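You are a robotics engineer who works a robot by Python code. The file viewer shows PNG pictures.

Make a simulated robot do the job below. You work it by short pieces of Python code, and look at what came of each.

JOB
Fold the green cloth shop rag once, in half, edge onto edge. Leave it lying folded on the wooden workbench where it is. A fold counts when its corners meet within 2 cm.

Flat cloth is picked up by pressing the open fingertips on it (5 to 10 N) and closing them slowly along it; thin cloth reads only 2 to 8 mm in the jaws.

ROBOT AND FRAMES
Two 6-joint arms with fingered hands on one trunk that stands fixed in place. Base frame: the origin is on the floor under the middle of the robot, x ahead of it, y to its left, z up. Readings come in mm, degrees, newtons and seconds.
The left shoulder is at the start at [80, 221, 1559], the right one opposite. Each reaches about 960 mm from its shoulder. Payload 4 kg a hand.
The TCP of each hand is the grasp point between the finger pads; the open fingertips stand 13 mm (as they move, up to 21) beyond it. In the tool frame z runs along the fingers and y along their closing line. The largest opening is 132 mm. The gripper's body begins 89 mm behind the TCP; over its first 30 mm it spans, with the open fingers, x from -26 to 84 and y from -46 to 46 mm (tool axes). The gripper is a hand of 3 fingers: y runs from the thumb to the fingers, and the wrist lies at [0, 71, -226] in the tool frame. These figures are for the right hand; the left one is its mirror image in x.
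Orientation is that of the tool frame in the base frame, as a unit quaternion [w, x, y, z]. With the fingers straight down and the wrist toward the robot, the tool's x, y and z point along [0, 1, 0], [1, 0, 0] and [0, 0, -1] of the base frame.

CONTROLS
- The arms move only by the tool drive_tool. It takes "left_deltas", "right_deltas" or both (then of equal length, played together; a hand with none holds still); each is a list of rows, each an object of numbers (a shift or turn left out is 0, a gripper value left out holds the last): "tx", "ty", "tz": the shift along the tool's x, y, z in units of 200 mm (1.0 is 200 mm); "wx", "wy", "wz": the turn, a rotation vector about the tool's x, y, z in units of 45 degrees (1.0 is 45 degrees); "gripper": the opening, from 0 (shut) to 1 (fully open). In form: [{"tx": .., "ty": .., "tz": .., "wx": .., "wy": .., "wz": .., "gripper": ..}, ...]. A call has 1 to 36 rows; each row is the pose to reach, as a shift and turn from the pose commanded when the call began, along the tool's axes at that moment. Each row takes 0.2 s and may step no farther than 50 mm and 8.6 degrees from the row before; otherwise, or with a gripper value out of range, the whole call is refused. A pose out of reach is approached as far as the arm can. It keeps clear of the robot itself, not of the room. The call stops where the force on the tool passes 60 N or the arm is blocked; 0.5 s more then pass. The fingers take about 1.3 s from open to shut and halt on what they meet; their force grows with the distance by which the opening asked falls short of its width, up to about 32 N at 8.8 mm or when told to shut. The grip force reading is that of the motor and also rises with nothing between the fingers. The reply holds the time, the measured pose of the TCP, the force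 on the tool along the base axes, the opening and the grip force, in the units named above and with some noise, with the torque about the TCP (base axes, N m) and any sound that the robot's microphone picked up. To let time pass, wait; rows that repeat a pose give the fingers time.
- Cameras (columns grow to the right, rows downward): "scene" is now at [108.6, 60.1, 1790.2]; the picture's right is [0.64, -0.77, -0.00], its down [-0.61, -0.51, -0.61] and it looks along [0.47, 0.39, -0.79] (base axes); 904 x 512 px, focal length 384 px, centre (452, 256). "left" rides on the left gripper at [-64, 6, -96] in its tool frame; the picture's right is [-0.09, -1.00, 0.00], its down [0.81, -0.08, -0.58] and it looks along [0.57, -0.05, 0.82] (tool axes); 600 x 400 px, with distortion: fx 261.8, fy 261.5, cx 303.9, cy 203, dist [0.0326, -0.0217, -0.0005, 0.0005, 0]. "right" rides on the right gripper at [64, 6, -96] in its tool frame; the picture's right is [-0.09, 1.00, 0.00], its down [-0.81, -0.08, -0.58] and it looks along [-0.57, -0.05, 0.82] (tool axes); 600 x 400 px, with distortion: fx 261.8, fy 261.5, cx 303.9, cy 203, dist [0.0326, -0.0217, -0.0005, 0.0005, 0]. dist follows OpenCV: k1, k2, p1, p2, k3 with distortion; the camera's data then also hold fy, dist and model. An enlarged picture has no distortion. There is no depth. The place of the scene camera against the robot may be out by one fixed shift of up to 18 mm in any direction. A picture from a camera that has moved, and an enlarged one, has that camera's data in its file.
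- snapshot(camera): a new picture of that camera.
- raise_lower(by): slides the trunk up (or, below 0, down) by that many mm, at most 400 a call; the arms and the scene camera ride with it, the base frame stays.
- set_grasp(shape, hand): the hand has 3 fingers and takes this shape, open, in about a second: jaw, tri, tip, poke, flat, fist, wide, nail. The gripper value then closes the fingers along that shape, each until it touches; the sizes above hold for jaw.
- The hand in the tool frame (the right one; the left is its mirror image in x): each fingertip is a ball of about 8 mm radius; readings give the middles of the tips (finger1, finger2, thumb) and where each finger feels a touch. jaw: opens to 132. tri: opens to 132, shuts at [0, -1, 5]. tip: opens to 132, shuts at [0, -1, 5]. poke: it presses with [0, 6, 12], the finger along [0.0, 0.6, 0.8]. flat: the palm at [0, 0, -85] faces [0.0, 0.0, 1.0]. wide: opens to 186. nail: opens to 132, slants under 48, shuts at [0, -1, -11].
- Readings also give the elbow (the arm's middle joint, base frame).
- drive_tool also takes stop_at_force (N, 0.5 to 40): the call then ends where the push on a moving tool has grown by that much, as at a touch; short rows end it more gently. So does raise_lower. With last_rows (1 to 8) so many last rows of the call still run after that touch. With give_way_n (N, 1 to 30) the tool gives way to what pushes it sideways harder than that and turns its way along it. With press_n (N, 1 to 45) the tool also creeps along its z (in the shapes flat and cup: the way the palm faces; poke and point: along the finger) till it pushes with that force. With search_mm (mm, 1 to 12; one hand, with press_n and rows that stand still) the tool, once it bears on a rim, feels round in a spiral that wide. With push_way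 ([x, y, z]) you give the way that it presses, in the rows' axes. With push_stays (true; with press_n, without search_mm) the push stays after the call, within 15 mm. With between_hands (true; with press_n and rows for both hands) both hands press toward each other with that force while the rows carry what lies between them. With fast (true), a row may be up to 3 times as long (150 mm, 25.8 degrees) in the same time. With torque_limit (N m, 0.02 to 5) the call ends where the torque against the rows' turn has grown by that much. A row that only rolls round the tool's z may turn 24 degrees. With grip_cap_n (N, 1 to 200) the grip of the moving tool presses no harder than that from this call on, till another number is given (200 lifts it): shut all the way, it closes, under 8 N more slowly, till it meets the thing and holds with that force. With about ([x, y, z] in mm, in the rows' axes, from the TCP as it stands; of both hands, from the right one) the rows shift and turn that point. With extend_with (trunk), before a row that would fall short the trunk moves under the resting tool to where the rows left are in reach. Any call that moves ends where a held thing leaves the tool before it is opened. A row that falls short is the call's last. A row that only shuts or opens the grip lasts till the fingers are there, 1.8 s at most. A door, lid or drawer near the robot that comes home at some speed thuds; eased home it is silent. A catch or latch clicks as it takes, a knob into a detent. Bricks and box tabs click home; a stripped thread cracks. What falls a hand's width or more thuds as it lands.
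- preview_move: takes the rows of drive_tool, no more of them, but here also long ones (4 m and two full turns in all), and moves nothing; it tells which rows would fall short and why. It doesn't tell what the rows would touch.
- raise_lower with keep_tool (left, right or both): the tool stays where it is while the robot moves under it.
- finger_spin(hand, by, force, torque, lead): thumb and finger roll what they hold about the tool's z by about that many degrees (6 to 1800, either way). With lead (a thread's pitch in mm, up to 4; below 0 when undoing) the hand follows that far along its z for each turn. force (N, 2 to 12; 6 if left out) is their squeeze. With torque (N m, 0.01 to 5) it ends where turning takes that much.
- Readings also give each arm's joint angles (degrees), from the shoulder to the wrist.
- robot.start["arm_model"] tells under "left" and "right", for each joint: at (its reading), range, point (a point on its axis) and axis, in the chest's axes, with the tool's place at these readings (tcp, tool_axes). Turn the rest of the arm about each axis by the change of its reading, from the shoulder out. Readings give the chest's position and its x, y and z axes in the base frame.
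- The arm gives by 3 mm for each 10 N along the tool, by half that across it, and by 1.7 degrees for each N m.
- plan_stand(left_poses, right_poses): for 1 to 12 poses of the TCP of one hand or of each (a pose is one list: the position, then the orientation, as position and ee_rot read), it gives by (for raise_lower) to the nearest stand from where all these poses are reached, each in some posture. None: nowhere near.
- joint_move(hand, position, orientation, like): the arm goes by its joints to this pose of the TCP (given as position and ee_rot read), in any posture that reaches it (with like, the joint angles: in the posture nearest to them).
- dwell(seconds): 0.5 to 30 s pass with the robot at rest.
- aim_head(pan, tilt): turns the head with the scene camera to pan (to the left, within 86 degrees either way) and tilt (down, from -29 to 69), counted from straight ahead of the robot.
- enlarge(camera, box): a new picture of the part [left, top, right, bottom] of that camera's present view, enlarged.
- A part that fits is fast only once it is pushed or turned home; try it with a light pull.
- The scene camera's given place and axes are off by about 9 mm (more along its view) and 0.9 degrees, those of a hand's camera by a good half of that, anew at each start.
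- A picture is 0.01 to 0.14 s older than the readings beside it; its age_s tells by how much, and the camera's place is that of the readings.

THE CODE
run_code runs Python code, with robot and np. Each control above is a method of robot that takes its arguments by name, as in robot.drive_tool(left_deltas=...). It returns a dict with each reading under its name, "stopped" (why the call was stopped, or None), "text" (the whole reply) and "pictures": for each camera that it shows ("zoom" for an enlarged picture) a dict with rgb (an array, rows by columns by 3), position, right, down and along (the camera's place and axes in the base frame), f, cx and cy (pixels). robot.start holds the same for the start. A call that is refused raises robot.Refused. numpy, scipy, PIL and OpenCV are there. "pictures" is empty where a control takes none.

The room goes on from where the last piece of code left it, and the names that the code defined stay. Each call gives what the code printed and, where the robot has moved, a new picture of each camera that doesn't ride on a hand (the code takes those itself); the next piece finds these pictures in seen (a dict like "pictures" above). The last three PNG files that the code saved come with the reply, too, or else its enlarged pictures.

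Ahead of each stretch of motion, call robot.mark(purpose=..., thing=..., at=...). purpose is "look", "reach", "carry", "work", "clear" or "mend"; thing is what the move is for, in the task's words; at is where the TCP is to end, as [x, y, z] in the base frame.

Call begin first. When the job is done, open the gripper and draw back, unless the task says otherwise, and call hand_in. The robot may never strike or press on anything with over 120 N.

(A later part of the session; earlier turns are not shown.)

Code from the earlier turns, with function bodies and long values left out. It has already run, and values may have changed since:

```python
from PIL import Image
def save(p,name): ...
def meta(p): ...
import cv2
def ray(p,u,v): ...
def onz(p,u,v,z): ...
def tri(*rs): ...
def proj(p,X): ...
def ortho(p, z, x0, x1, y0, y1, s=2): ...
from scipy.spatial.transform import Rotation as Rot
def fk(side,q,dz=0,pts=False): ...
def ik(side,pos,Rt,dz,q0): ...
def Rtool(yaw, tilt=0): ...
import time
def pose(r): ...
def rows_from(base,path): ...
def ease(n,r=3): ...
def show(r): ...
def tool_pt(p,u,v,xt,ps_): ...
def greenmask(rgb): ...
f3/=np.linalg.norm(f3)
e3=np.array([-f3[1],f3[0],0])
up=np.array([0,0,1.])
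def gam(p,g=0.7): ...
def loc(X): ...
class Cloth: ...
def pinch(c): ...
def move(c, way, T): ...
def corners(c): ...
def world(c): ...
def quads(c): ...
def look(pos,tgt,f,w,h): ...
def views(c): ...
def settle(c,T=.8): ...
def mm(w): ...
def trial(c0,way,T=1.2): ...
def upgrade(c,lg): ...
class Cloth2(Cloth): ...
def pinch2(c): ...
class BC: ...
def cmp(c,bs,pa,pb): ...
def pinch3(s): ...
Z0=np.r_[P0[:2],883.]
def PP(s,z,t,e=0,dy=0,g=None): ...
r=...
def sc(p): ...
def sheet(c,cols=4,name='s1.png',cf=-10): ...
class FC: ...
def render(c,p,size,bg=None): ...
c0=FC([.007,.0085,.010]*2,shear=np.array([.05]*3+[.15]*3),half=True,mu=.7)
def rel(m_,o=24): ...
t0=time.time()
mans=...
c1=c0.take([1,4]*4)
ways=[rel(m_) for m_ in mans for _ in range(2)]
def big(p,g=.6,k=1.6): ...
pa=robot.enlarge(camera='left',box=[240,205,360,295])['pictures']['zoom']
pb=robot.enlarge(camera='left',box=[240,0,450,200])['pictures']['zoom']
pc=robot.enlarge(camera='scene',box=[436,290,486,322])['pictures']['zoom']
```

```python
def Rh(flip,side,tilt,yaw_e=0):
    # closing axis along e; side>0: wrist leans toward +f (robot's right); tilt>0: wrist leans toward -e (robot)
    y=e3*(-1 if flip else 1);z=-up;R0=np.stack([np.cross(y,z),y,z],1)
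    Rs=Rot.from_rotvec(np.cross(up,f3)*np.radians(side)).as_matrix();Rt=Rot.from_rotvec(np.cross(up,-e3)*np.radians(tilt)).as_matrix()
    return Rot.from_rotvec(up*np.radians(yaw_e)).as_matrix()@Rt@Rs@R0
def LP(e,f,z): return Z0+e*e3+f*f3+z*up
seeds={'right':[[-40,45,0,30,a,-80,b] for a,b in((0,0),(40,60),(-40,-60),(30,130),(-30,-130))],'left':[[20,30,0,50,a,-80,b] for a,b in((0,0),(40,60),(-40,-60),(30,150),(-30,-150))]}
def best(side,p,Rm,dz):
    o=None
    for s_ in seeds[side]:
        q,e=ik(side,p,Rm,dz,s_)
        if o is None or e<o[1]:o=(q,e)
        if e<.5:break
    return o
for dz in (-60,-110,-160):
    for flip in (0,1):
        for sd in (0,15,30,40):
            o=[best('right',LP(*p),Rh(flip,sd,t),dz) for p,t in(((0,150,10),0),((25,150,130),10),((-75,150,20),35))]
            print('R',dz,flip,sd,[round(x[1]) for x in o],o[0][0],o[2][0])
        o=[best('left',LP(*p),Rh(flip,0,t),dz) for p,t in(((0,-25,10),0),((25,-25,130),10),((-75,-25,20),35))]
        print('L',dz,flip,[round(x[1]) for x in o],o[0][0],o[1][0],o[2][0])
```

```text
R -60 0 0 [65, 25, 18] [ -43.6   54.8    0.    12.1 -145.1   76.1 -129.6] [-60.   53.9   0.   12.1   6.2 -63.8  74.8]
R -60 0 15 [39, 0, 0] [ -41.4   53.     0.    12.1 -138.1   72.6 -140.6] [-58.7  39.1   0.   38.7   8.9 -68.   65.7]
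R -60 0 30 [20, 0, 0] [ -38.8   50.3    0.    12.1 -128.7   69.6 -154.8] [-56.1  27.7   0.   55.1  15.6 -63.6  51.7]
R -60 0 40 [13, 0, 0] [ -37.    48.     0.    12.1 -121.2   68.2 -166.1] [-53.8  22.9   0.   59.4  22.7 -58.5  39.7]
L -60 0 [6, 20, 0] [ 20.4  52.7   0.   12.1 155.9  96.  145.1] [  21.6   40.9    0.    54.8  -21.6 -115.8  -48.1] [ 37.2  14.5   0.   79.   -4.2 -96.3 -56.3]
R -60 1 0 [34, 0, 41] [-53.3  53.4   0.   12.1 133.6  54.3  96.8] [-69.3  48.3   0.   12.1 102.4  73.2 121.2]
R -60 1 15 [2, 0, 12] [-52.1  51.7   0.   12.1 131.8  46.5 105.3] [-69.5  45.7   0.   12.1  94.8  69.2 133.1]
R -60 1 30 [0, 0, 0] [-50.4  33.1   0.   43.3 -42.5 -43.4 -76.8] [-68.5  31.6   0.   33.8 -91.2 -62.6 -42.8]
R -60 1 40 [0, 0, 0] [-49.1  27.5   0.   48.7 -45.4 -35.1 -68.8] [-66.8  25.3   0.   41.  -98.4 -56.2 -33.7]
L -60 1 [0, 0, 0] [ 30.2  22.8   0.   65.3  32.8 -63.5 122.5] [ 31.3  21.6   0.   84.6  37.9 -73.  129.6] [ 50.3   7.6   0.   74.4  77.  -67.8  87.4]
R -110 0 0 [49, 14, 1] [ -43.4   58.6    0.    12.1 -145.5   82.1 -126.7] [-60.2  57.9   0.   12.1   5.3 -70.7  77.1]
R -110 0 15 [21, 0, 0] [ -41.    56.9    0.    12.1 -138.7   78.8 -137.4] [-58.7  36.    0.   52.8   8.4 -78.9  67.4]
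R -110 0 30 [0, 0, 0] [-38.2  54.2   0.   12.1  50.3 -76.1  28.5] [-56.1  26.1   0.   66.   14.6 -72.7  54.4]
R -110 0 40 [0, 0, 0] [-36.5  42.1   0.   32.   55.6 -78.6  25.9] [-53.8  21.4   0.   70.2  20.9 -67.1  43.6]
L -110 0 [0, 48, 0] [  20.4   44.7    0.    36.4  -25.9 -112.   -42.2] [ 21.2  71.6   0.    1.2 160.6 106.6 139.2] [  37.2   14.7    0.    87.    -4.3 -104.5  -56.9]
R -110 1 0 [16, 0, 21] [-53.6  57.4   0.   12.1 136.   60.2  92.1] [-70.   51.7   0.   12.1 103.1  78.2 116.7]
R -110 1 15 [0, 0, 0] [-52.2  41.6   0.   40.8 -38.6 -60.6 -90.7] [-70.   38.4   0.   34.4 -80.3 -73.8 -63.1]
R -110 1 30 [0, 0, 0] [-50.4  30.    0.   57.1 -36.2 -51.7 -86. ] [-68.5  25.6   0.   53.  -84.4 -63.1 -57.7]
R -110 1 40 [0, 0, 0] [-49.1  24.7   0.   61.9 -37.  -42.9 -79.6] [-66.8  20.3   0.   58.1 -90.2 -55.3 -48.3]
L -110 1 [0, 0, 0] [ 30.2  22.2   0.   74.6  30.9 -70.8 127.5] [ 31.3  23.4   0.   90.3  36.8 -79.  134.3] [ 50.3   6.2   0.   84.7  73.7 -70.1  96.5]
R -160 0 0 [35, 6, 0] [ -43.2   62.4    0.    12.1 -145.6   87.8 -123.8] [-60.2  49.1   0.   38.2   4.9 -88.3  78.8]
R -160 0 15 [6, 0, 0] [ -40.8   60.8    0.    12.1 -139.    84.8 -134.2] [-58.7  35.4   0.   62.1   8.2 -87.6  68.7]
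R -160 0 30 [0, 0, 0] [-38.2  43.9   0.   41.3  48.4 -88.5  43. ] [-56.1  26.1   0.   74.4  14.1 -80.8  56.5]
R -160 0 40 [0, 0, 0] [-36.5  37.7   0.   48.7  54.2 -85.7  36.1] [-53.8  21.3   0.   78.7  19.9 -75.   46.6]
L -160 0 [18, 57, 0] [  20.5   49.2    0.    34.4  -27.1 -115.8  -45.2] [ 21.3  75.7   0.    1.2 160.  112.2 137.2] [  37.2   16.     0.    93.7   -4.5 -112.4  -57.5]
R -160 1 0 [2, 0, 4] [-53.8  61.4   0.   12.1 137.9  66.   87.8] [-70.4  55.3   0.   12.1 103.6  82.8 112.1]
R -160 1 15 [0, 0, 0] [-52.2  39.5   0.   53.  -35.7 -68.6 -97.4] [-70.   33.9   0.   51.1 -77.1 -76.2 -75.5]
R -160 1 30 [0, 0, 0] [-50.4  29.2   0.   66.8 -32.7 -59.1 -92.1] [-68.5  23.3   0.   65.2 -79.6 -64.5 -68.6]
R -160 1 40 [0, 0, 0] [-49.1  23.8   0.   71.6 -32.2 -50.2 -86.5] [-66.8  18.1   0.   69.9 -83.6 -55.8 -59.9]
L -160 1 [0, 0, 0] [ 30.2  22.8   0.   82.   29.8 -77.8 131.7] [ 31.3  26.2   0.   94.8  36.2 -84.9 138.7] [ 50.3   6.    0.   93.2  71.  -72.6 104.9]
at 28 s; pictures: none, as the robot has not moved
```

```python
t0=time.time()
def relp(m_):
    e=m_[-1];T=e[0];return m_+[(T+.05,*e[1:]),(T+.35,e[1],e[2],e[3],34),(T+.6,e[1],e[2]+50,e[3],34)]
mans=[[(.5,90,20,25,0),(1.8,0,11,0,0)],
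      [(.4,95,62,33,0),(.8,58,66,18,0),(1.2,25,45,8,0),(1.8,0,11,0,0)],
      [(.4,95,45,33,0),(.8,55,42,18,0),(1.3,10,28,5,0),(1.8,-12,11,0,0)],
      [(.4,95,62,33,0),(.8,50,62,18,0),(1.3,-5,40,8,0),(1.8,-15,11,0,0)]]
c1=c0.take([1,4]*4);ways=[relp(m_) for m_ in mans for _ in range(2)]
c1.run(ways,2.55);print(time.time()-t0)
sheet(c1)
for b in range(c1.B):print(c1.lgs[b],c1.rep(b))
```

```text
29.027894973754883
0.0085 ('C', array([-28.3,  35.7,   0. ]), 'B', array([28.3, 35.7,  0. ]), 'M', array([ 0. , -5.9,  4.7]), 'D', array([-110. ,  184.2]), 'A', array([110. , 184.2]), 'fold', array([53.5, 53.3, 51.5, 53.3, 53.5]))
0.0085 ('C', array([-107.4,   16.4,    0. ]), 'B', array([107.4,  16.4,   0. ]), 'M', array([0. , 8.4, 0. ]), 'D', array([-110.1,  182.6]), 'A', array([110.1, 182.6]), 'fold', array([49. , 49.1, 49.1, 49.1, 49. ]))
0.0085 ('C', array([-10.9,  57.5,  -0. ]), 'B', array([10.9, 57.5, -0. ]), 'M', array([0. , 0.1, 0. ]), 'D', array([-109.9,  184.7]), 'A', array([109.9, 184.7]), 'fold', array([61.8, 51.5, 51.1, 51.5, 61.8]))
0.0085 ('C', array([-88.2,  33.5,  -0. ]), 'B', array([88.2, 33.5, -0. ]), 'M', array([ 0. , -2.3,  0. ]), 'D', array([-110.1,  182.5]), 'A', array([110.1, 182.5]), 'fold', array([48.6, 49. , 49. , 49. , 48.6]))
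0.0085 ('C', array([-14.2,  59.5,   0. ]), 'B', array([14.2, 59.5,  0. ]), 'M', array([  0., -16.,   0.]), 'D', array([-110. ,  171.9]), 'A', array([110. , 171.9]), 'fold', array([47.3, 38.8, 38.5, 38.8, 47.3]))
0.0085 ('C', array([-96.9,  23.3,   0. ]), 'B', array([96.9, 23.3,  0. ]), 'M', array([  0., -30.,   0.]), 'D', array([-110.1,  171.3]), 'A', array([110.1, 171.3]), 'fold', array([37.8, 38. , 38. , 38. , 37.8]))
0.0085 ('C', array([-9.1, 48.5,  0. ]), 'B', array([ 9.1, 48.5,  0. ]), 'M', array([  0. , -17.5,  -0. ]), 'D', array([-110. ,  168.5]), 'A', array([110. , 168.5]), 'fold', array([46.7, 35.2, 35.1, 35.2, 46.7]))
0.0085 ('C', array([-81.5,  17.5,   0. ]), 'B', array([81.5, 17.5,  0. ]), 'M', array([  0. , -23.3,   0. ]), 'D', array([-109.4,  167.6]), 'A', array([109.4, 167.6]), 'fold', array([34.2, 34. , 33.7, 34. , 34.2]))
at 28 s; pictures: s1.png
```

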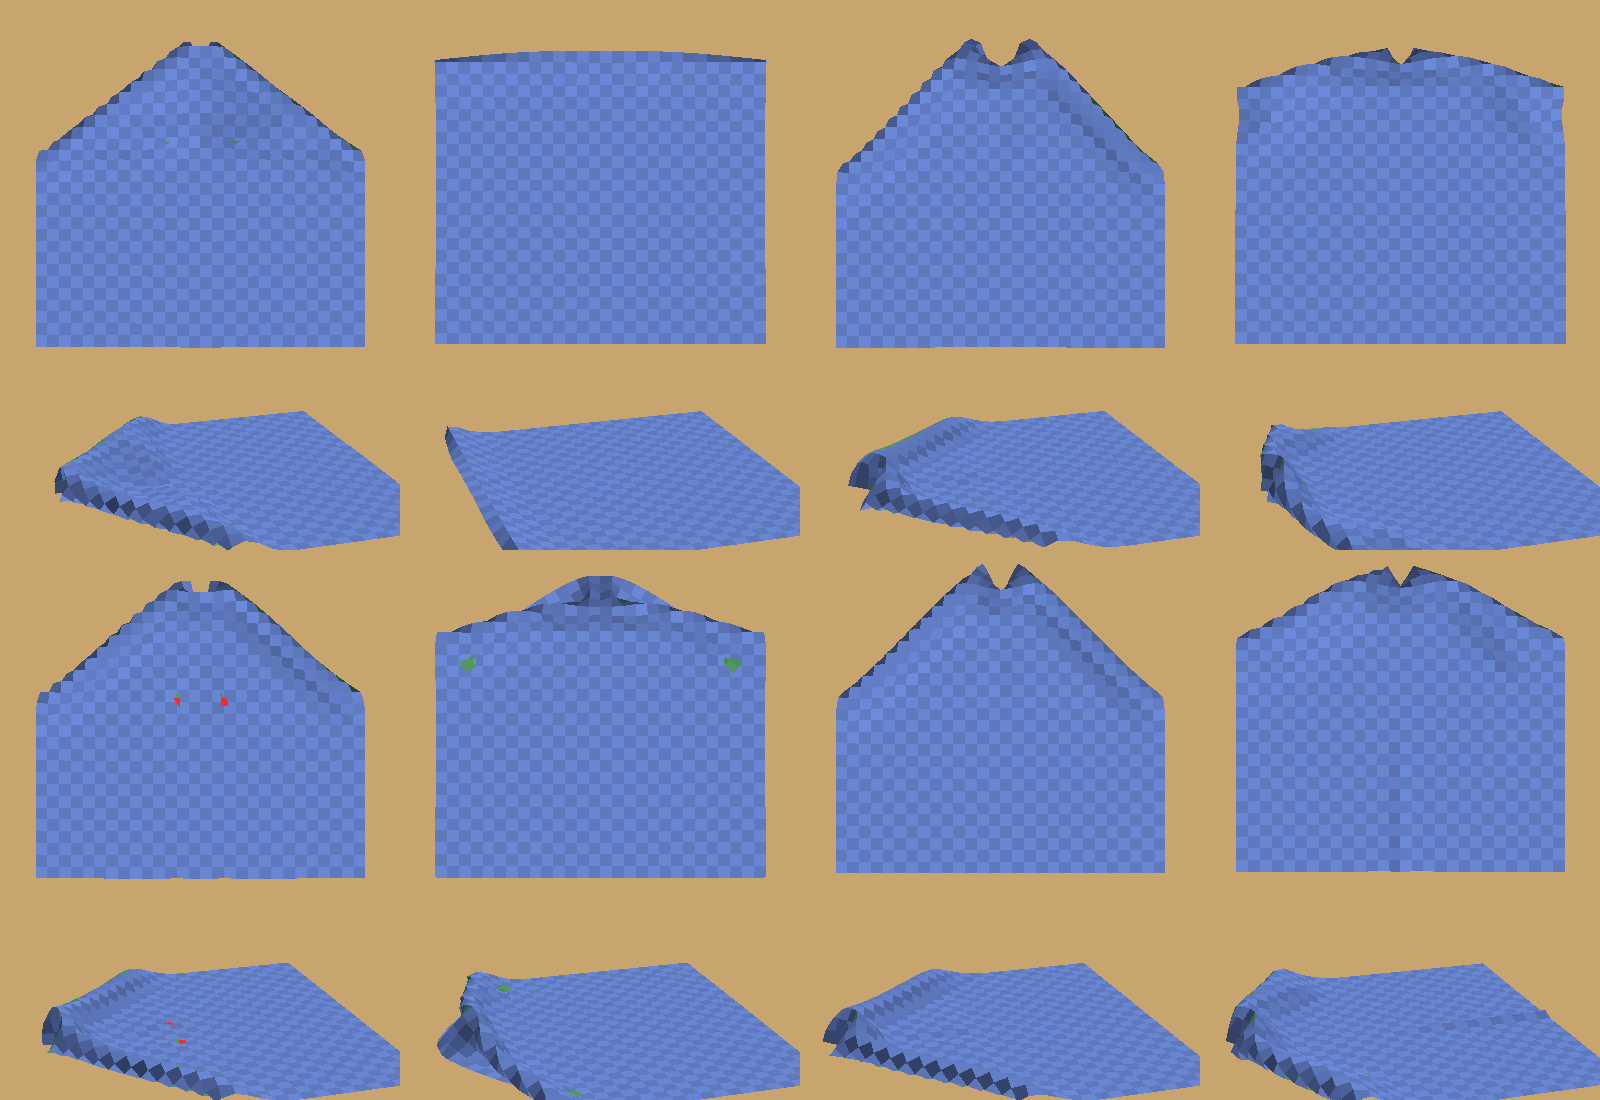

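```python
def Rc(sgn=1,lean=0,tilt=0,dy=0):
    # closing along f; lean>0: wrist leans toward -e (robot); tilt>0: wrist leans toward +f
    y=f3*sgn;z=-up;R0=np.stack([np.cross(y,z),y,z],1)
    Rl=Rot.from_rotvec(np.cross(up,-e3)*np.radians(lean)).as_matrix();Rt=Rot.from_rotvec(np.cross(up,f3)*np.radians(tilt)).as_matrix()
    return Rot.from_rotvec(up*np.radians(dy)).as_matrix()@Rt@Rl@R0
seeds={'right':[[-40,45,0,30,a,-70,b] for a,b in((20,130),(40,60),(-40,-60),(-30,-130))],'left':[[0,10,0,80,a,-80,b] for a,b in((-40,-100),(40,60))]}
key=[(147,10),(170,200),(70,105)]
for dz in (0,-60,-110,-160):
    for sgn in (1,):
        for lean,tilt in ((0,0),(10,0),(20,0),(0,15),(0,30),(10,15),(20,20)):
            o=[best('right',LP(90,f,z),Rc(sgn,lean,tilt),dz) for f,z in key];o2=[best('left',LP(-90,f,z),Rc(sgn,lean,tilt),dz) for f,z in key]
            print(dz,(lean,tilt),'R',[round(x[1]) for x in o],o[0][0],'L',[round(x[1]) for x in o2],o2[0][0],o2[1][0])
```

```text
0 (0, 0) R [68, 0, 74] [ -39.6   48.7    0.    12.1 -130.2   23.   -72.1] L [0, 0, 0] [   6.2   -3.1    0.    88.8  -38.1  -70.8 -106.9] [   2.8   -1.8    0.   119.5  -37.2  -98.5 -123.7]
0 (10, 0) R [59, 0, 65] [-41.8  48.    0.   12.1  42.7 -17.1 109.6] L [0, 0, 0] [   9.2   -8.3    0.    93.4  -35.2  -61.2 -103.6] [   5.4   -7.4    0.   124.7  -32.1  -90.2 -118.6]
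0 (20, 0) R [53, 0, 58] [-44.1  47.1   0.   12.1  30.4 -10.8 116.7] L [0, 0, 0] [  12.7  -12.9    0.    95.9  -32.5  -49.9 -100.3] [   8.7  -13.4    0.   128.3  -27.2  -79.9 -113.8]
0 (0, 15) R [53, 0, 54] [ -37.4   46.2    0.    12.1  -97.8   23.5 -102.6] L [0, 0, 0] [ -2.4  -5.2   0.   86.5 -55.9 -71.7 -92.1] [  -6.3   -5.6    0.   118.9  -53.3  -93.7 -116.1]
0 (0, 30) R [49, 0, 44] [ -35.4   43.1    0.    12.1  -70.3   30.2 -128.2] L [0, 0, 0] [-10.5  -4.7   0.   79.1 -72.5 -77.1 -77.8] [ -14.5   -8.1    0.   114.6  -69.6  -91.7 -107. ]
0 (10, 15) R [43, 0, 43] [ -39.8   45.4    0.    12.1  -91.4   16.7 -113.3] L [0, 0, 0] [ -0.2 -10.7   0.   91.2 -56.1 -61.7 -86.3] [  -4.5  -11.6    0.   124.   -49.6  -84.8 -110. ]
0 (20, 20) R [35, 0, 33] [ -41.7   43.4    0.    12.1  -54.4   13.5 -153.3] L [0, 0, 0] [ -0.3 -15.6   0.   91.6 -66.3 -52.2 -72. ] [ -5.2 -18.9   0.  126.3 -53.2 -72.8 -99.6]
-60 (0, 0) R [41, 0, 54] [ -39.3   53.2    0.    12.1 -139.5   29.2  -61.7] L [0, 0, 0] [   6.2   -4.     0.    99.8  -36.4  -78.8 -113.2] [   2.8    2.6    0.   125.8  -38.7 -106.9 -130.4]
-60 (10, 0) R [30, 0, 43] [-41.8  52.6   0.   12.1  30.4 -23.3 122.8] L [0, 0, 0] [   9.2   -9.3    0.   104.4  -32.7  -69.5 -109.7] [   5.4   -2.9    0.   131.3  -32.6  -99.6 -124.6]
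-60 (20, 0) R [22, 0, 36] [-44.5  51.6   0.   12.1  14.  -17.2 133.5] L [0, 0, 0] [  12.7  -14.3    0.   107.1  -28.8  -58.5 -106.5] [   8.7   -9.     0.   135.4  -26.7  -90.1 -119.1]
-60 (0, 15) R [22, 0, 30] [ -36.7   50.6    0.    12.1 -110.2   27.8  -88.8] L [0, 0, 0] [  -2.4   -6.8    0.    98.3  -53.6  -77.6 -100.7] [  -6.3   -1.9    0.   125.9  -54.3 -100.  -124.7]
-60 (0, 30) R [15, 0, 16] [ -34.1   46.9    0.    12.1  -79.3   33.4 -117.8] L [0, 0, 0] [-10.5  -7.5   0.   92.2 -70.6 -80.4 -87.9] [ -14.5   -5.6    0.   122.5  -70.3  -95.3 -116.8]
-60 (10, 15) R [9, 0, 18] [ -39.3   49.9    0.    12.1 -111.2   19.6  -92.6] L [0, 0, 0] [ -0.2 -12.4   0.  102.9 -52.3 -67.6 -95.2] [  -4.5   -7.9    0.   131.4  -49.3  -92.  -118.4]
-60 (20, 20) R [0, 0, 4] [-41.7  42.7   0.   21.8  78.4 -11.3  74.9] L [0, 0, 0] [ -0.3 -18.    0.  103.9 -60.  -56.7 -82.8] [  -5.2  -15.9    0.   134.5  -51.1  -79.6 -108.7]
-110 (0, 0) R [22, 0, 40] [ -39.1   57.3    0.    12.1 -145.    35.1  -55.1] L [0, 0, 0] [   6.2   -3.5    0.   107.6  -35.8  -85.6 -118.2] [   2.8    7.7    0.   129.8  -40.8 -113.9 -136.6]
-110 (10, 0) R [10, 0, 29] [ -41.8   56.8    0.    12.1 -156.1   29.7  -50. ] L [0, 0, 0] [   9.2   -8.9    0.   112.4  -31.3  -76.6 -114.3] [   5.4    2.5    0.   135.7  -33.9 -107.8 -130.1]
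-110 (20, 0) R [1, 0, 20] [-44.7  55.8   0.   12.1   7.5 -24.  140.5] L [0, 0, 0] [  12.7  -14.2    0.   115.4  -26.8  -65.8 -110.9] [   8.7   -3.6    0.   140.3  -27.1  -99.3 -123.7]
-110 (0, 15) R [0, 0, 14] [-36.1  53.3   0.   14.9  59.  -33.4 103.8] L [0, 0, 0] [  -2.4   -6.9    0.   106.7  -52.5  -82.6 -107.5] [  -6.3    2.6    0.   130.6  -56.  -105.3 -132.5]
-110 (0, 30) R [0, 0, 0] [-33.5  40.4   0.   32.9  78.8 -35.9  88.8] L [0, 0, 0] [-10.5  -8.5   0.  101.6 -69.4 -83.3 -95.8] [ -14.5   -2.1    0.   128.1  -71.3  -98.3 -125.4]
-110 (10, 15) R [0, 0, 1] [-39.2  41.7   0.   36.8  38.7 -30.8 120.5] L [0, 0, 0] [  -0.2  -12.6    0.   111.4  -49.9  -72.8 -102.1] [  -4.5   -3.1    0.   136.4  -50.   -98.4 -125.9]
-110 (20, 20) R [0, 0, 0] [-41.7  34.5   0.   46.1  31.8 -21.3 123.1] L [0, 0, 0] [ -0.3 -18.8   0.  112.9 -55.8 -61.  -90.9] [  -5.2  -11.6    0.   140.3  -50.1  -86.1 -116.5]
-160 (0, 0) R [6, 0, 29] [-38.9  61.4   0.   12.1  31.1 -41.3 129.9] L [0, 17, 0] [   6.2   -1.9    0.   114.4  -35.7  -92.4 -123.1] [   2.2   11.     0.   134.2  -43.6 -115.8 -142. ]
-160 (10, 0) R [0, 0, 18] [-41.8  52.1   0.   30.3  16.8 -44.  138.8] L [0, 0, 0] [   9.2   -7.4    0.   119.4  -30.6  -84.  -118.8] [   5.4    9.2    0.   138.9  -36.2 -115.8 -136.2]
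-160 (20, 0) R [0, 0, 9] [-44.8  46.1   0.   39.9   4.5 -42.3 144.1] L [0, 0, 0] [  12.7  -12.9    0.   122.7  -25.4  -73.6 -115. ] [   8.7    3.5    0.   144.   -28.4 -108.9 -128.9]
-160 (0, 15) R [0, 0, 1] [-36.1  44.2   0.   41.5  42.1 -44.7 125.3] L [0, 0, 0] [  -2.4   -5.9    0.   114.1  -51.9  -87.7 -114.2] [  -6.3    8.5    0.   134.2  -58.6 -110.4 -140.9]
-160 (0, 30) R [0, 0, 0] [-33.5  35.9   0.   49.7  63.8 -39.9 107.9] L [0, 0, 0] [ -10.5   -8.3    0.   109.8  -68.7  -86.3 -103.6] [ -14.5    2.8    0.   132.6  -72.8 -101.2 -134.5]
-160 (10, 15) R [0, 0, 0] [-39.2  38.7   0.   50.9  29.9 -40.  131.2] L [0, 0, 0] [  -0.2  -11.7    0.   119.   -48.3  -78.4 -108.8] [  -4.5    3.2    0.   140.4  -51.7 -104.9 -134.1]
-160 (20, 20) R [0, 0, 0] [-41.7  32.3   0.   58.3  22.3 -30.2 133.6] L [0, 0, 0] [ -0.3 -18.6   0.  121.  -52.4 -66.  -98.5] [  -5.2   -5.5    0.   145.1  -50.   -93.1 -124.9]
at 28 s; pictures: none, as the robot has not moved
```

```python
cur=pose(r);l=loc(cur[0])
g32=32/132
W=[(126,35,46,0),(123,34,39,0),(119,32,31,0),(115,30,23,0),(112,28,16,0),(110,27,11,g32/2),(110,27,8,g32),(110,30,6,g32),(110,38,4,g32),(111,50,2,g32),(112,62,1,g32),(113,70,0,g32)]
path=[PP(s,z,t,g=g) for s,z,t,g in W]
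rows=rows_from(cur,path)
t=robot.preview_move(left_deltas=rows)['text'];print(t)
if 'fall short' not in t:
    robot.mark(purpose='mend',thing='green cloth shop rag',at=[float(x) for x in path[-1][0]])
    r=robot.drive_tool(left_deltas=rows);show(r);print(loc(pose(r)[0]))
    p6=robot.snapshot(camera='left')['pictures']['left'];save(gam(p6),'l1.png')
    Zs=robot.enlarge(camera='scene',box=[425,265,545,355]); ps6=Zs['pictures']['zoom'];save(gam(ps6),'z2.png')
```

```text
every row is in reach
left fingertips at the last pose, as now bent (base frame): [[539.0, 329.0, 950.0], [561.0, 321.0, 950.0], [553.0, 334.0, 953.0]]
stopped None
time_s 30.5
left_position [551.3, 328.5, 952.3]
left_ee_rot [-0.001, 0.987, -0.162, -0.001]
left_wrist_force [0.1, -0.4, 0.8]
left_moment [0.0, 0.06, 0.03]
left_finger_gap 33.9
left_grip_force 0.1
left_fingertips [[-12.8, 23.9, 5.6], [11.0, 24.2, 5.0], [0.5, -26.4, 3.8]]
left_joint angles [5.3, 10.2, 0.0, 83.3, -37.1, -77.6, -110.9]
chest position [4.7, -0.6, 1558.9]
[ -1.5 114.8  69.3]
at 31 s; pictures: scene, l1.png, z2.png
```

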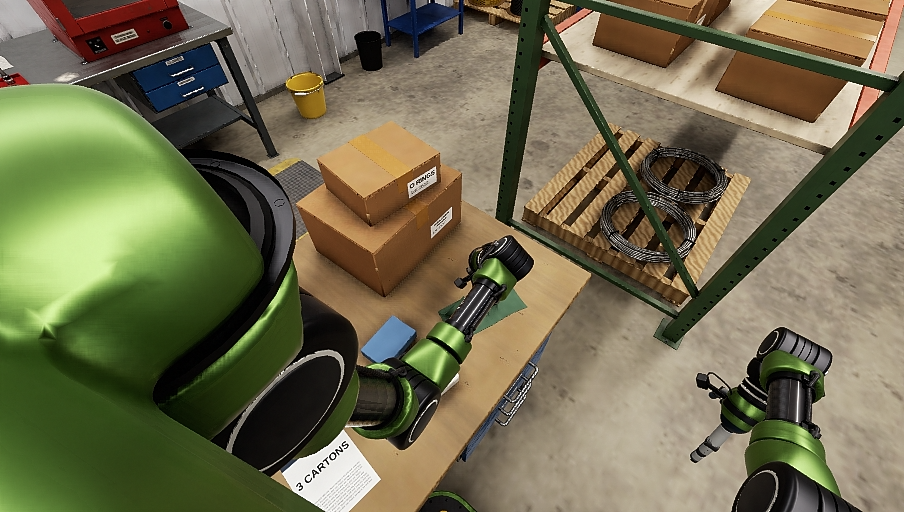

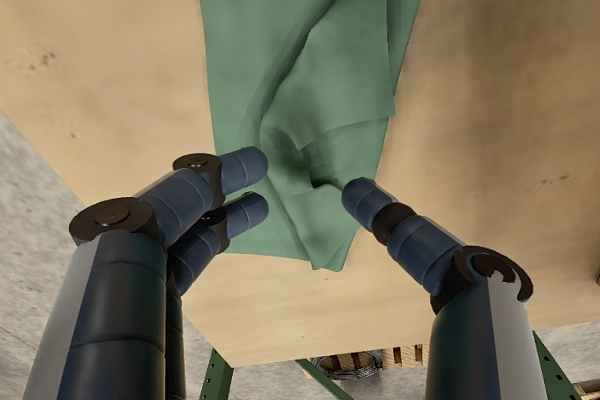

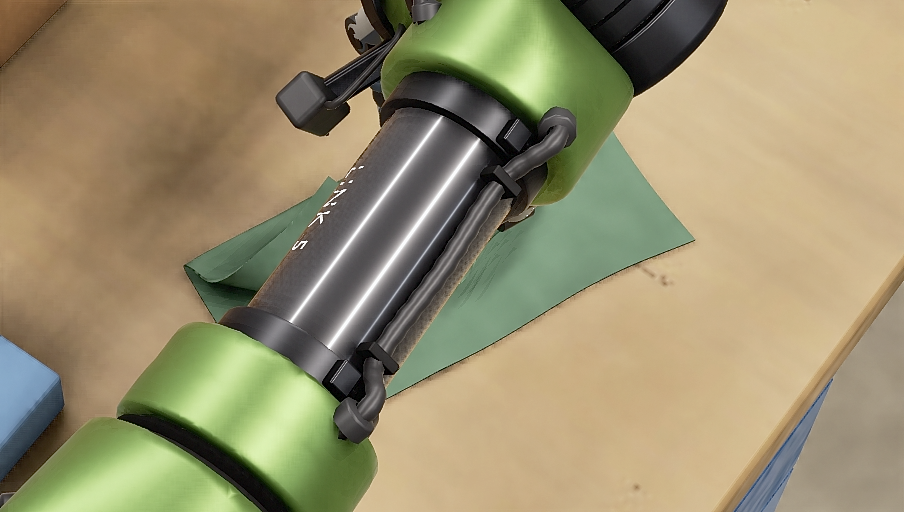

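```python
def ortho_l(p,e0=-150,e1=150,f0=-20,f1=240,s=3,z=0,g=.7):
    # top view, e to the right, f downward
    E_,F_=np.meshgrid(np.arange(e0,e1,1/s),np.arange(f0,f1,1/s))
    P=Z0+E_[...,None]*e3+F_[...,None]*f3+z*up-p['position']
    c=np.stack([P@p['right'],P@p['down'],P@p['along']],-1);x=c[...,0]/c[...,2];y=c[...,1]/c[...,2]
    if p.get('dist') is not None:
        k1,k2,p1_,p2_,k3=p['dist'];r2=x*x+y*y;f=1+k1*r2+k2*r2*r2;bad=r2>2.2
        x,y=x*f+2*p1_*x*y+p2_*(r2+2*x*x),y*f+p1_*(r2+2*y*y)+2*p2_*x*y;x[bad]=99
    x[c[...,2]<=0]=99
    im=np.ascontiguousarray(cv2.remap(gam(p,g)['rgb'],(p['cx']+p['f']*x).astype(np.float32),(p['cy']+p.get('fy',p['f'])*y).astype(np.float32),cv2.INTER_LINEAR))
    for a in range(int(np.ceil(e0/25))*25,e1,25):
        if a%50==0:cv2.putText(im,str(a),(int((a-e0)*s)-10,12),0,.4,(255,255,0),1)
        for b in range(int(np.ceil(f0/25))*25,f1,25):cv2.circle(im,(int((a-e0)*s),int((b-f0)*s)),1,(255,255,0),-1)
    for b in range(int(np.ceil(f0/50))*50,f1,50):cv2.putText(im,str(b),(2,int((b-f0)*s)+4),0,.4,(255,255,0),1)
    return im
Image.fromarray(ortho_l(p6)).save('o1.png')
def poseR(r):
    q=r['right_ee_rot'];return np.array(r['right_position'],float),Rot.from_quat([q[1],q[2],q[3],q[0]]).as_matrix()
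from scipy.spatial.transform import Slerp
def lerp(a,b,s,g=None):
    return (a[0]+(b[0]-a[0])*s,Rot.from_rotvec(Rot.from_matrix(b[1]@a[1].T).as_rotvec()*s).as_matrix()@a[1],g)
DZ=-175
for dz in (-160,-175,-190):
  for lean in (0,5,8):
    print(dz,lean,[(round(x[1]),x[0][3].round()) for x in [best('right',LP(88,f,z),Rc(1,lean,t),dz) for f,z,t in((147,8,0),(195,200,20),(87,72,20),(142,10,0))]],[(round(x[1]),x[0][5].round()) for x in [best('left',LP(-90,f,z),Rc(1,0,t),dz) for f,z,t in((147,8,0),(195,200,20),(87,72,20),(142,10,0))]])
curL=pose(r);curR=poseR(r)
tL=(LP(-90,145,55),Rc(1,0,0));tR=(LP(88,147,55-DZ),Rc(1,5,0))
ss=ease(22,3)
pL=[lerp(curL,tL,min(1,s*1.25)) for s in ss];pR=[lerp(curR,tR,s,1-(1-g32)*s) for s in ss]
for i,s in enumerate(ss): pR[i][0][2]=curR[0][2]+(tR[0][2]-curR[0][2])*(s*s*(3-2*s))
rowsL=rows_from(curL,pL);rowsR=rows_from(curR,pR)
print(robot.preview_move(left_deltas=rowsL,right_deltas=rowsR)['text'])
```

```text
-160 0 [(6, np.float64(12.0)), (0, np.float64(83.0)), (0, np.float64(33.0)), (8, np.float64(12.0))] [(0, np.float64(-92.0)), (0, np.float64(-110.0)), (0, np.float64(-86.0)), (0, np.float64(-92.0))]
-160 5 [(0, np.float64(19.0)), (0, np.float64(86.0)), (0, np.float64(40.0)), (1, np.float64(12.0))] [(0, np.float64(-92.0)), (0, np.float64(-110.0)), (0, np.float64(-86.0)), (0, np.float64(-92.0))]
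-160 8 [(0, np.float64(27.0)), (0, np.float64(88.0)), (0, np.float64(43.0)), (0, np.float64(22.0))] [(0, np.float64(-92.0)), (0, np.float64(-110.0)), (0, np.float64(-86.0)), (0, np.float64(-92.0))]
-175 0 [(2, np.float64(12.0)), (0, np.float64(84.0)), (0, np.float64(37.0)), (4, np.float64(12.0))] [(0, np.float64(-94.0)), (0, np.float64(-111.0)), (0, np.float64(-87.0)), (0, np.float64(-94.0))]
-175 5 [(0, np.float64(28.0)), (0, np.float64(87.0)), (0, np.float64(43.0)), (0, np.float64(24.0))] [(0, np.float64(-94.0)), (0, np.float64(-111.0)), (0, np.float64(-87.0)), (0, np.float64(-94.0))]
-175 8 [(0, np.float64(33.0)), (0, np.float64(89.0)), (0, np.float64(46.0)), (0, np.float64(30.0))] [(0, np.float64(-94.0)), (0, np.float64(-111.0)), (0, np.float64(-87.0)), (0, np.float64(-94.0))]
-190 0 [(0, np.float64(23.0)), (0, np.float64(85.0)), (0, np.float64(41.0)), (0, np.float64(12.0))] [(0, np.float64(-96.0)), (0, np.float64(-112.0)), (0, np.float64(-89.0)), (0, np.float64(-96.0))]
-190 5 [(0, np.float64(33.0)), (0, np.float64(88.0)), (0, np.float64(46.0)), (0, np.float64(30.0))] [(0, np.float64(-96.0)), (0, np.float64(-112.0)), (0, np.float64(-89.0)), (0, np.float64(-96.0))]
-190 8 [(0, np.float64(37.0)), (0, np.float64(89.0)), (0, np.float64(49.0)), (0, np.float64(35.0))] [(0, np.float64(-96.0)), (0, np.float64(-112.0)), (0, np.float64(-89.0)), (0, np.float64(-96.0))]
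every row is in reach
left fingertips at the last pose, as now bent (base frame): [[439.0, 312.0, 933.0], [462.0, 304.0, 933.0], [467.0, 355.0, 934.0]]
right fingertips at the last pose, as now bent (base frame): [[612.0, 196.0, 1109.0], [590.0, 203.0, 1107.0], [649.0, 341.0, 1109.0]]
at 31 s; pictures: scene, o1.png
```

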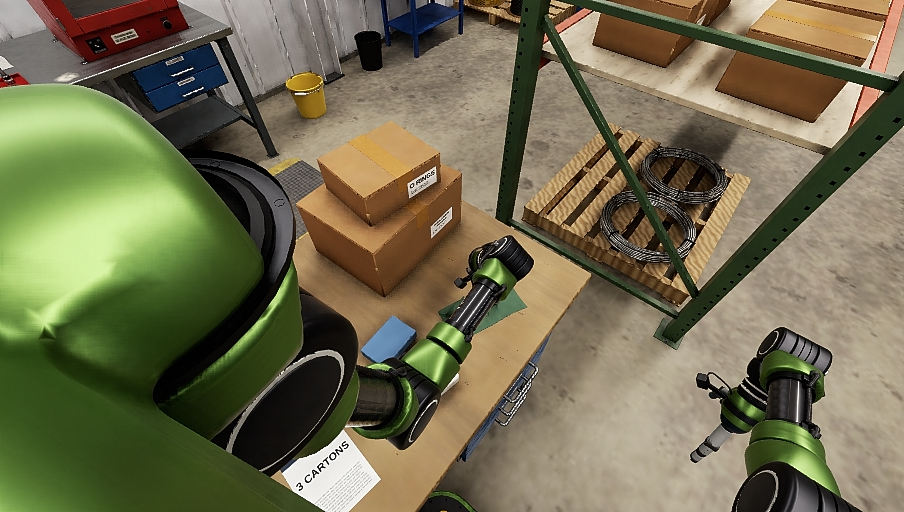

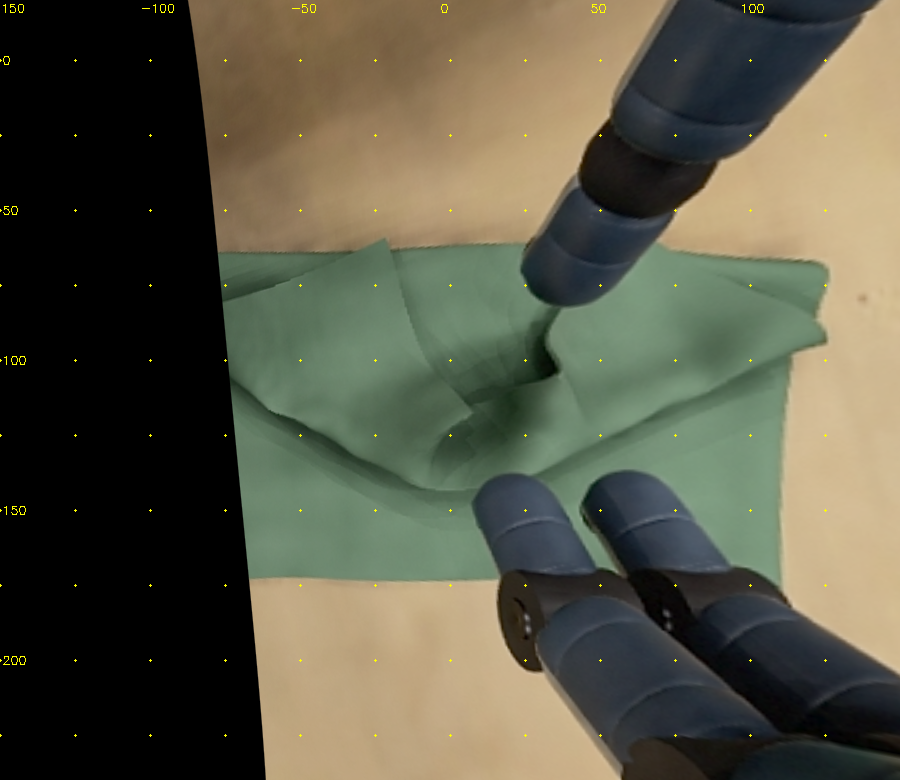

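```python
def chk(rows):
    pv=np.zeros(3);Rv=Rot.identity();mx=0;ma=0
    for d in rows:
        p=np.array([d.get(k,0) for k in('tx','ty','tz')])*200;Rr=Rot.from_rotvec(np.radians(np.array([d.get(k,0) for k in('wx','wy','wz')])*45))
        mx=max(mx,np.linalg.norm(p-pv));ma=max(ma,np.degrees((Rr*Rv.inv()).magnitude()));pv,Rv=p,Rr
    return round(mx,1),round(ma,1)
print(chk(rowsL),chk(rowsR))
def show2(r):
    print('stopped',r['stopped'],'t',r['time_s'],'chest',r['chest position'])
    for s_,ps_ in(('left',pose),('right',poseR)):
        print(s_,'loc',loc(ps_(r)[0]),'F',r[s_+'_wrist_force'],r.get(s_+'_mean force'),'gap',r[s_+'_finger_gap'],'grip',r[s_+'_grip_force'],'tips',r[s_+'_fingertips'],'q',r[s_+'_joint angles'],'elbow',r[s_+'_elbow'])
    for k in r:
        if 'touch' in k or 'sound' in k: print(k,r[k])
robot.mark(purpose='reach',thing='green cloth shop rag',at=[float(x) for x in tR[0]])
r=robot.drive_tool(left_deltas=rowsL,right_deltas=rowsR);show2(r)
p7=robot.snapshot(camera='left')['pictures']['left'];save(gam(p7),'l1.png')
q7=robot.snapshot(camera='right')['pictures']['right'];save(gam(q7),'r1.png')
```

```text
(np.float64(6.2), np.float64(0.0)) (np.float64(29.1), np.float64(5.7))
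stopped None t 36.1 chest [4.5, 2.0, 1559.4]
left loc [-88.1 141.9  55.2] F [-0.4, -0.2, 1.1] None gap 33.9 grip 0.1 tips [[-12.8, 23.9, 5.6], [11.0, 24.2, 5.0], [0.5, -26.4, 3.8]] q [6.7, -3.9, 0.0, 97.5, -36.7, -76.9, -112.2] elbow [93.5, 221.7, 1178.5]
right loc [ 86.4 146.1 228.8] F [0.1, 0.9, 0.0] None gap 32.1 grip 0.0 tips [[12.4, 23.2, 5.4], [-12.4, 22.6, 4.8], [-0.2, -25.2, 4.6]] q [-40.5, 51.0, 0.0, 43.2, 19.1, -58.0, 142.2] elbow [319.8, -16.0, 1355.3]
at 36 s; pictures: scene, l1.png, r1.png
```

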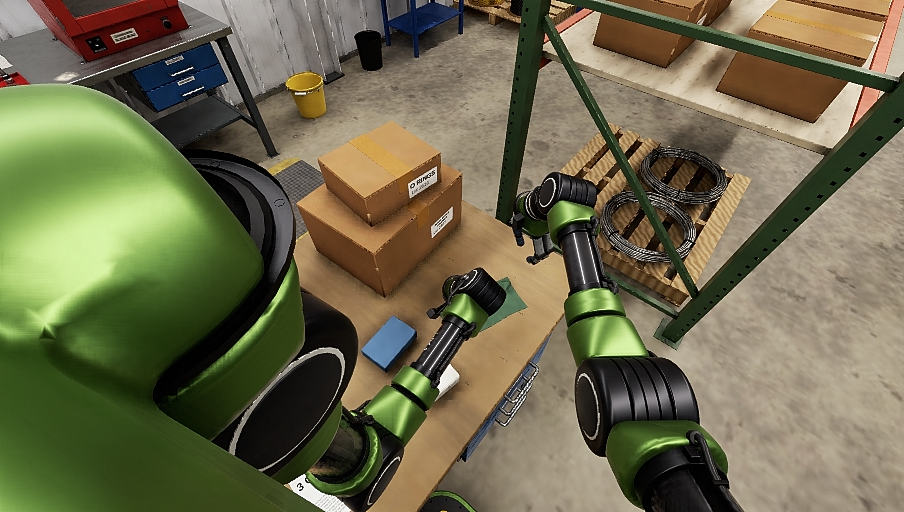

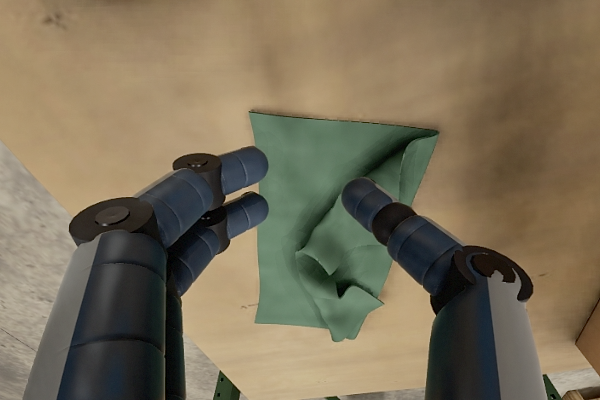

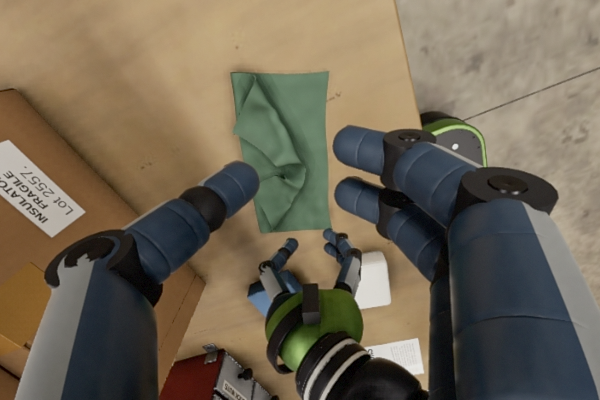

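```python
for X in [(93,222,883),(0,155,883),(0,100,900),(0,100,1000),(100,100,1000),(100,150,1057),(0,0,900)]: print(X,proj(q7,X),proj(seen['scene'],X))
print('paper',[onz(q7,*q,883) for q in [(364,347),(419,338),(424,373)]])
pa=robot.enlarge(camera='right',box=[330,280,510,400])['pictures']['zoom'];save(big(pa,.6,1.3),'z1.png')
pb=robot.enlarge(camera='scene',box=[200,340,520,512])['pictures']['zoom'];save(pb,'z2.png')
print(robot.plan_stand(left_poses=[list(LP(-90,147,9))+list(np.roll(Rot.from_matrix(Rc(1,0,0)).as_quat(),1))],right_poses=[list(LP(88,147,9))+list(np.roll(Rot.from_matrix(Rc(1,5,0)).as_quat(),1))])['text'])
```

```text
(93, 222, 883) [429.5 341.2] [387. 496.]
(0, 155, 883) [468.8 357.8] [376.2 569.2]
(0, 100, 900) [500.8 360.2] [396.5 595.6]
(0, 100, 1000) [534.8 416.1] [389.  601.3]
(100, 100, 1000) [535.9 390.5] [432.3 539.1]
(100, 150, 1057) [525.8 439.6] [407.3 513. ]
(0, 0, 900) [553.5 348.7] [440.  647.7]
paper [array([124.3, 352.7, 883. ]), array([111.8, 239.7, 883. ]), array([-24.6, 255.9, 883. ])]
by: -300.0
at 36 s; pictures: scene, z1.png, z2.png
```

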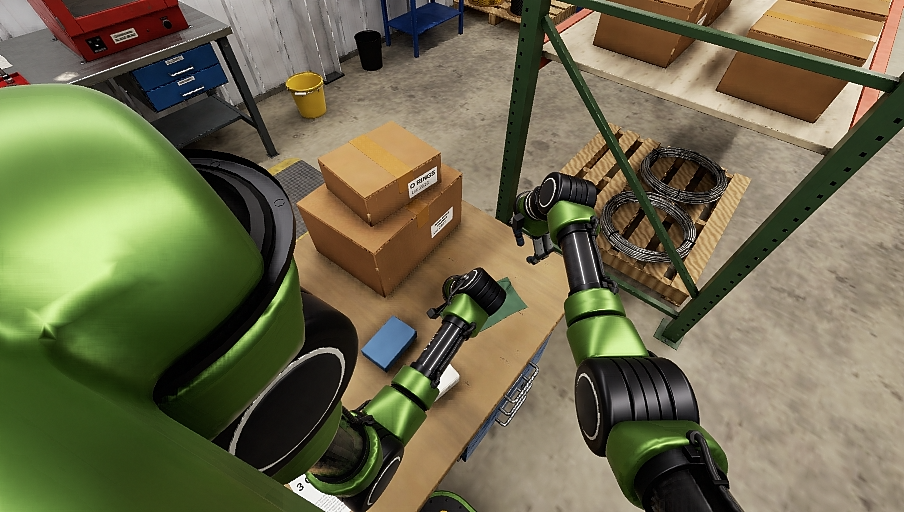

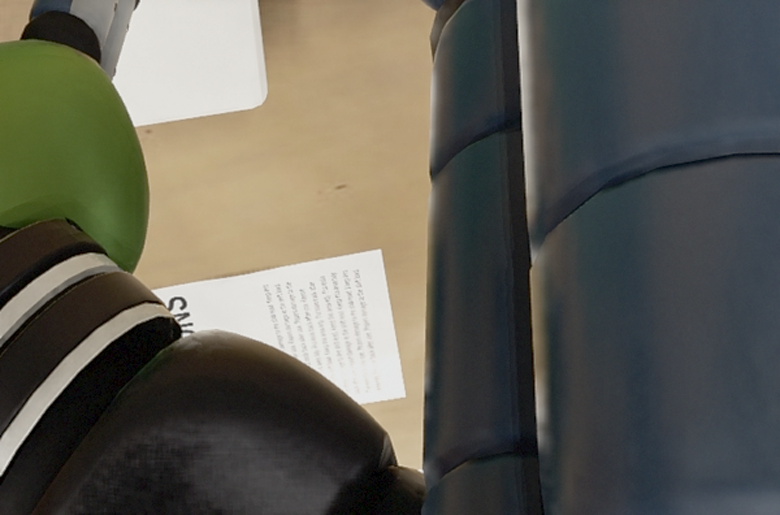

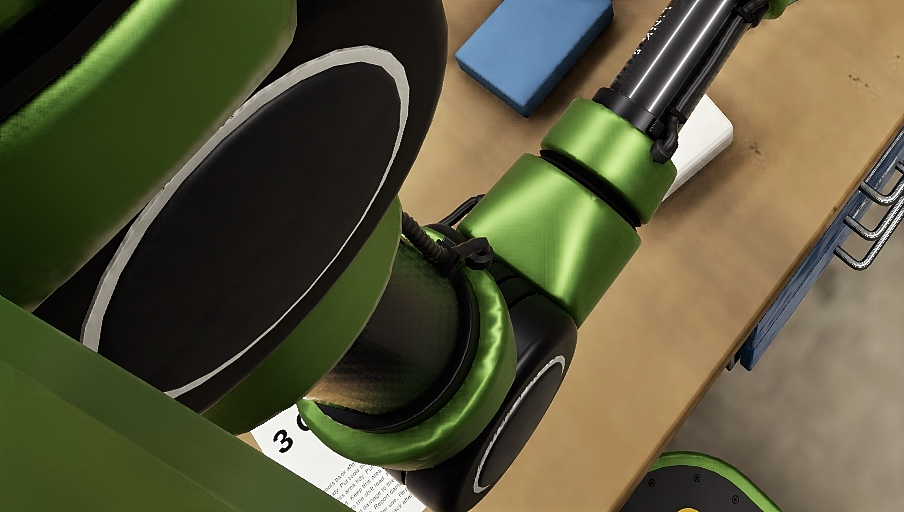

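```python
robot.mark(purpose='reach',thing='green cloth shop rag',at=[float(x) for x in LP(86,146,54)])
r=robot.raise_lower(by=-175,keep_tool='left');show2(r)
p8=robot.snapshot(camera='left')['pictures']['left']
q8=robot.snapshot(camera='right')['pictures']['right']
Image.fromarray(np.hstack([gam(p8)['rgb'],gam(q8)['rgb']])).save('l1.png')
Image.fromarray(np.hstack([ortho_l(p8,-140,140,40,210),ortho_l(q8,-140,140,40,210)])).save('o1.png')
```

```text
stopped None t 39.5 chest [3.3, 1.1, 1382.6]
left loc [-89.7 142.3  57.4] F [0.9, 0.4, 0.1] None gap 33.9 grip 0.0 tips [[-12.8, 23.9, 5.6], [11.0, 24.2, 5.0], [0.5, -26.4, 3.8]] q [6.7, 1.7, 0.0, 121.9, -36.4, -101.0, -129.8] elbow [127.0, 226.6, 1012.1]
right loc [ 87.6 146.4  54.6] F [0.4, 0.9, 0.2] None gap 32.1 grip 0.0 tips [[12.4, 23.2, 5.4], [-12.4, 22.6, 4.8], [-0.2, -25.2, 4.6]] q [-40.5, 51.0, 0.0, 43.5, 18.6, -58.2, 142.9] elbow [318.8, -15.1, 1175.1]
at 39 s; pictures: scene, l1.png, o1.png
```

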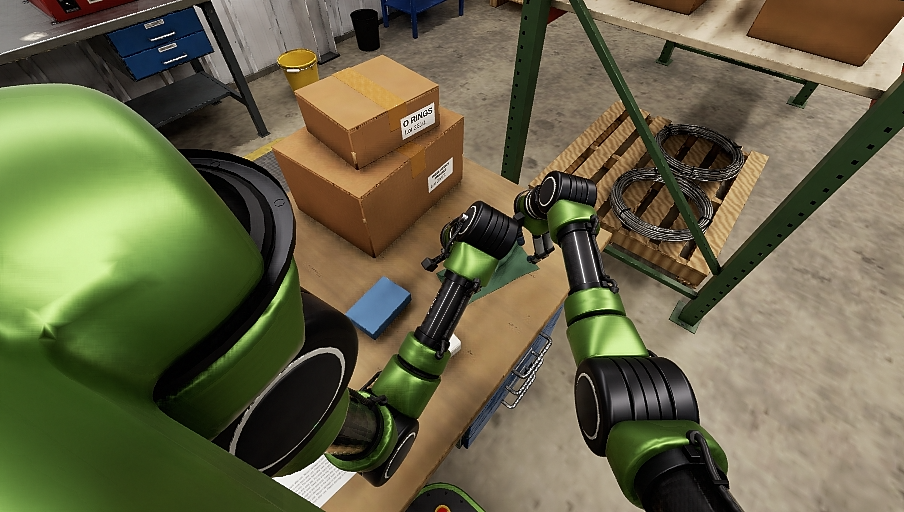

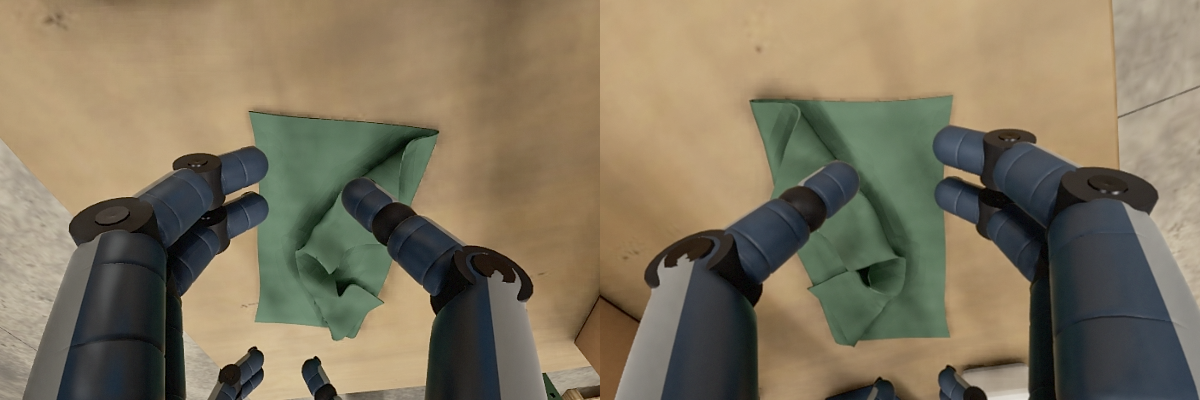

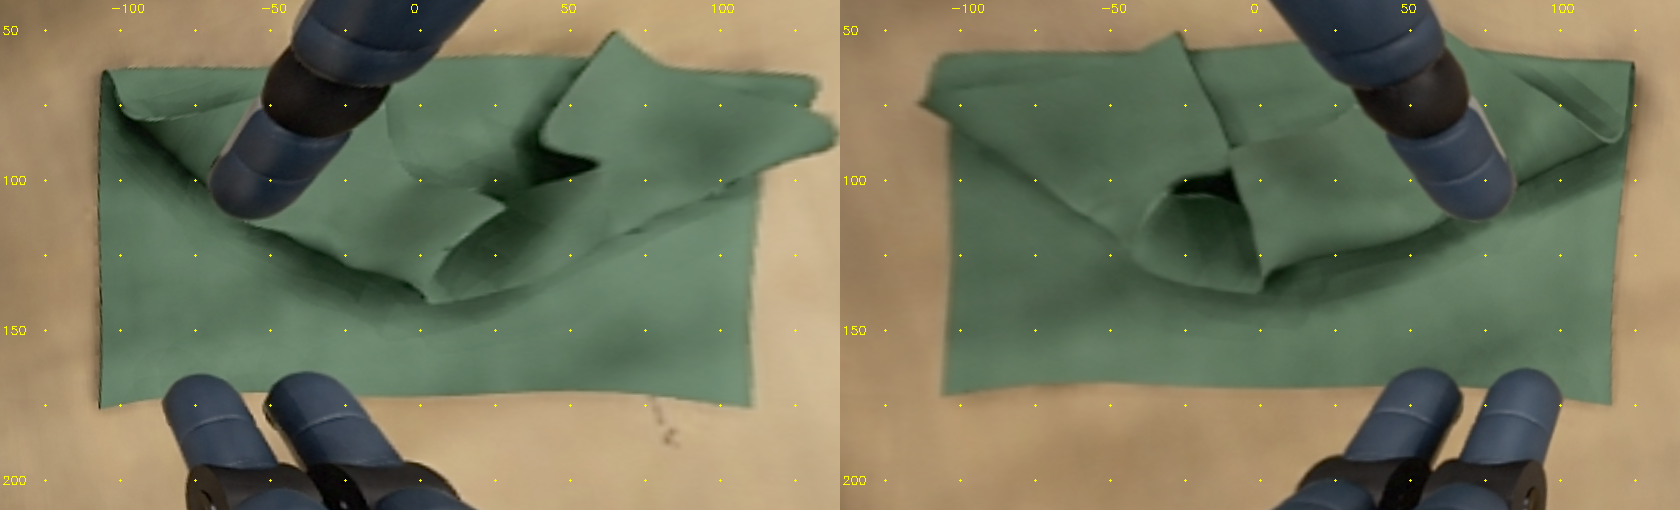

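```python
ims=[]
for p,ps_,sd in((p8,pose,'left'),(q8,poseR,'right')):
    P_,R_=ps_(r);im=cv2.resize(gam(p,.5)['rgb'][80:260,200:420],None,fx=4,fy=4,interpolation=cv2.INTER_CUBIC)
    for t_ in r[sd+'_fingertips']:
        X=P_+R_@np.array(t_);uv=proj(p,X);rad=8*p['f']/((X-p['position'])@p['along'])
        cv2.circle(im,(int((uv[0]-200+.5)*4),int((uv[1]-80+.5)*4)),int(rad*4),(255,255,0),1);print(sd,loc(X),uv)
    ims.append(im)
Image.fromarray(np.hstack(ims)).save('l1.png')
print('A',tri(ray(q8,352,95),ray(q7,329,71)),loc(tri(ray(q8,352,95),ray(q7,329,71))[0]))
```

```text
left [-102.5  166.2   51.8] [251.2 159.4]
left [-78.7 166.5  52.3] [251.6 205.4]
left [-89.3 115.9  53.7] [361.6 196.8]
right [100.4 169.6  50.3] [357.6 155.2]
right [ 75.6 169.   48.8] [355.2 203.4]
right [ 87.9 121.2  50. ] [251.8 189.9]
A (array([647. , 234.5, 896.8]), [np.float64(0.5554937467398068), np.float64(0.5554937467398603)]) [119.4 173.   13.8]
at 39 s; pictures: l1.png
```

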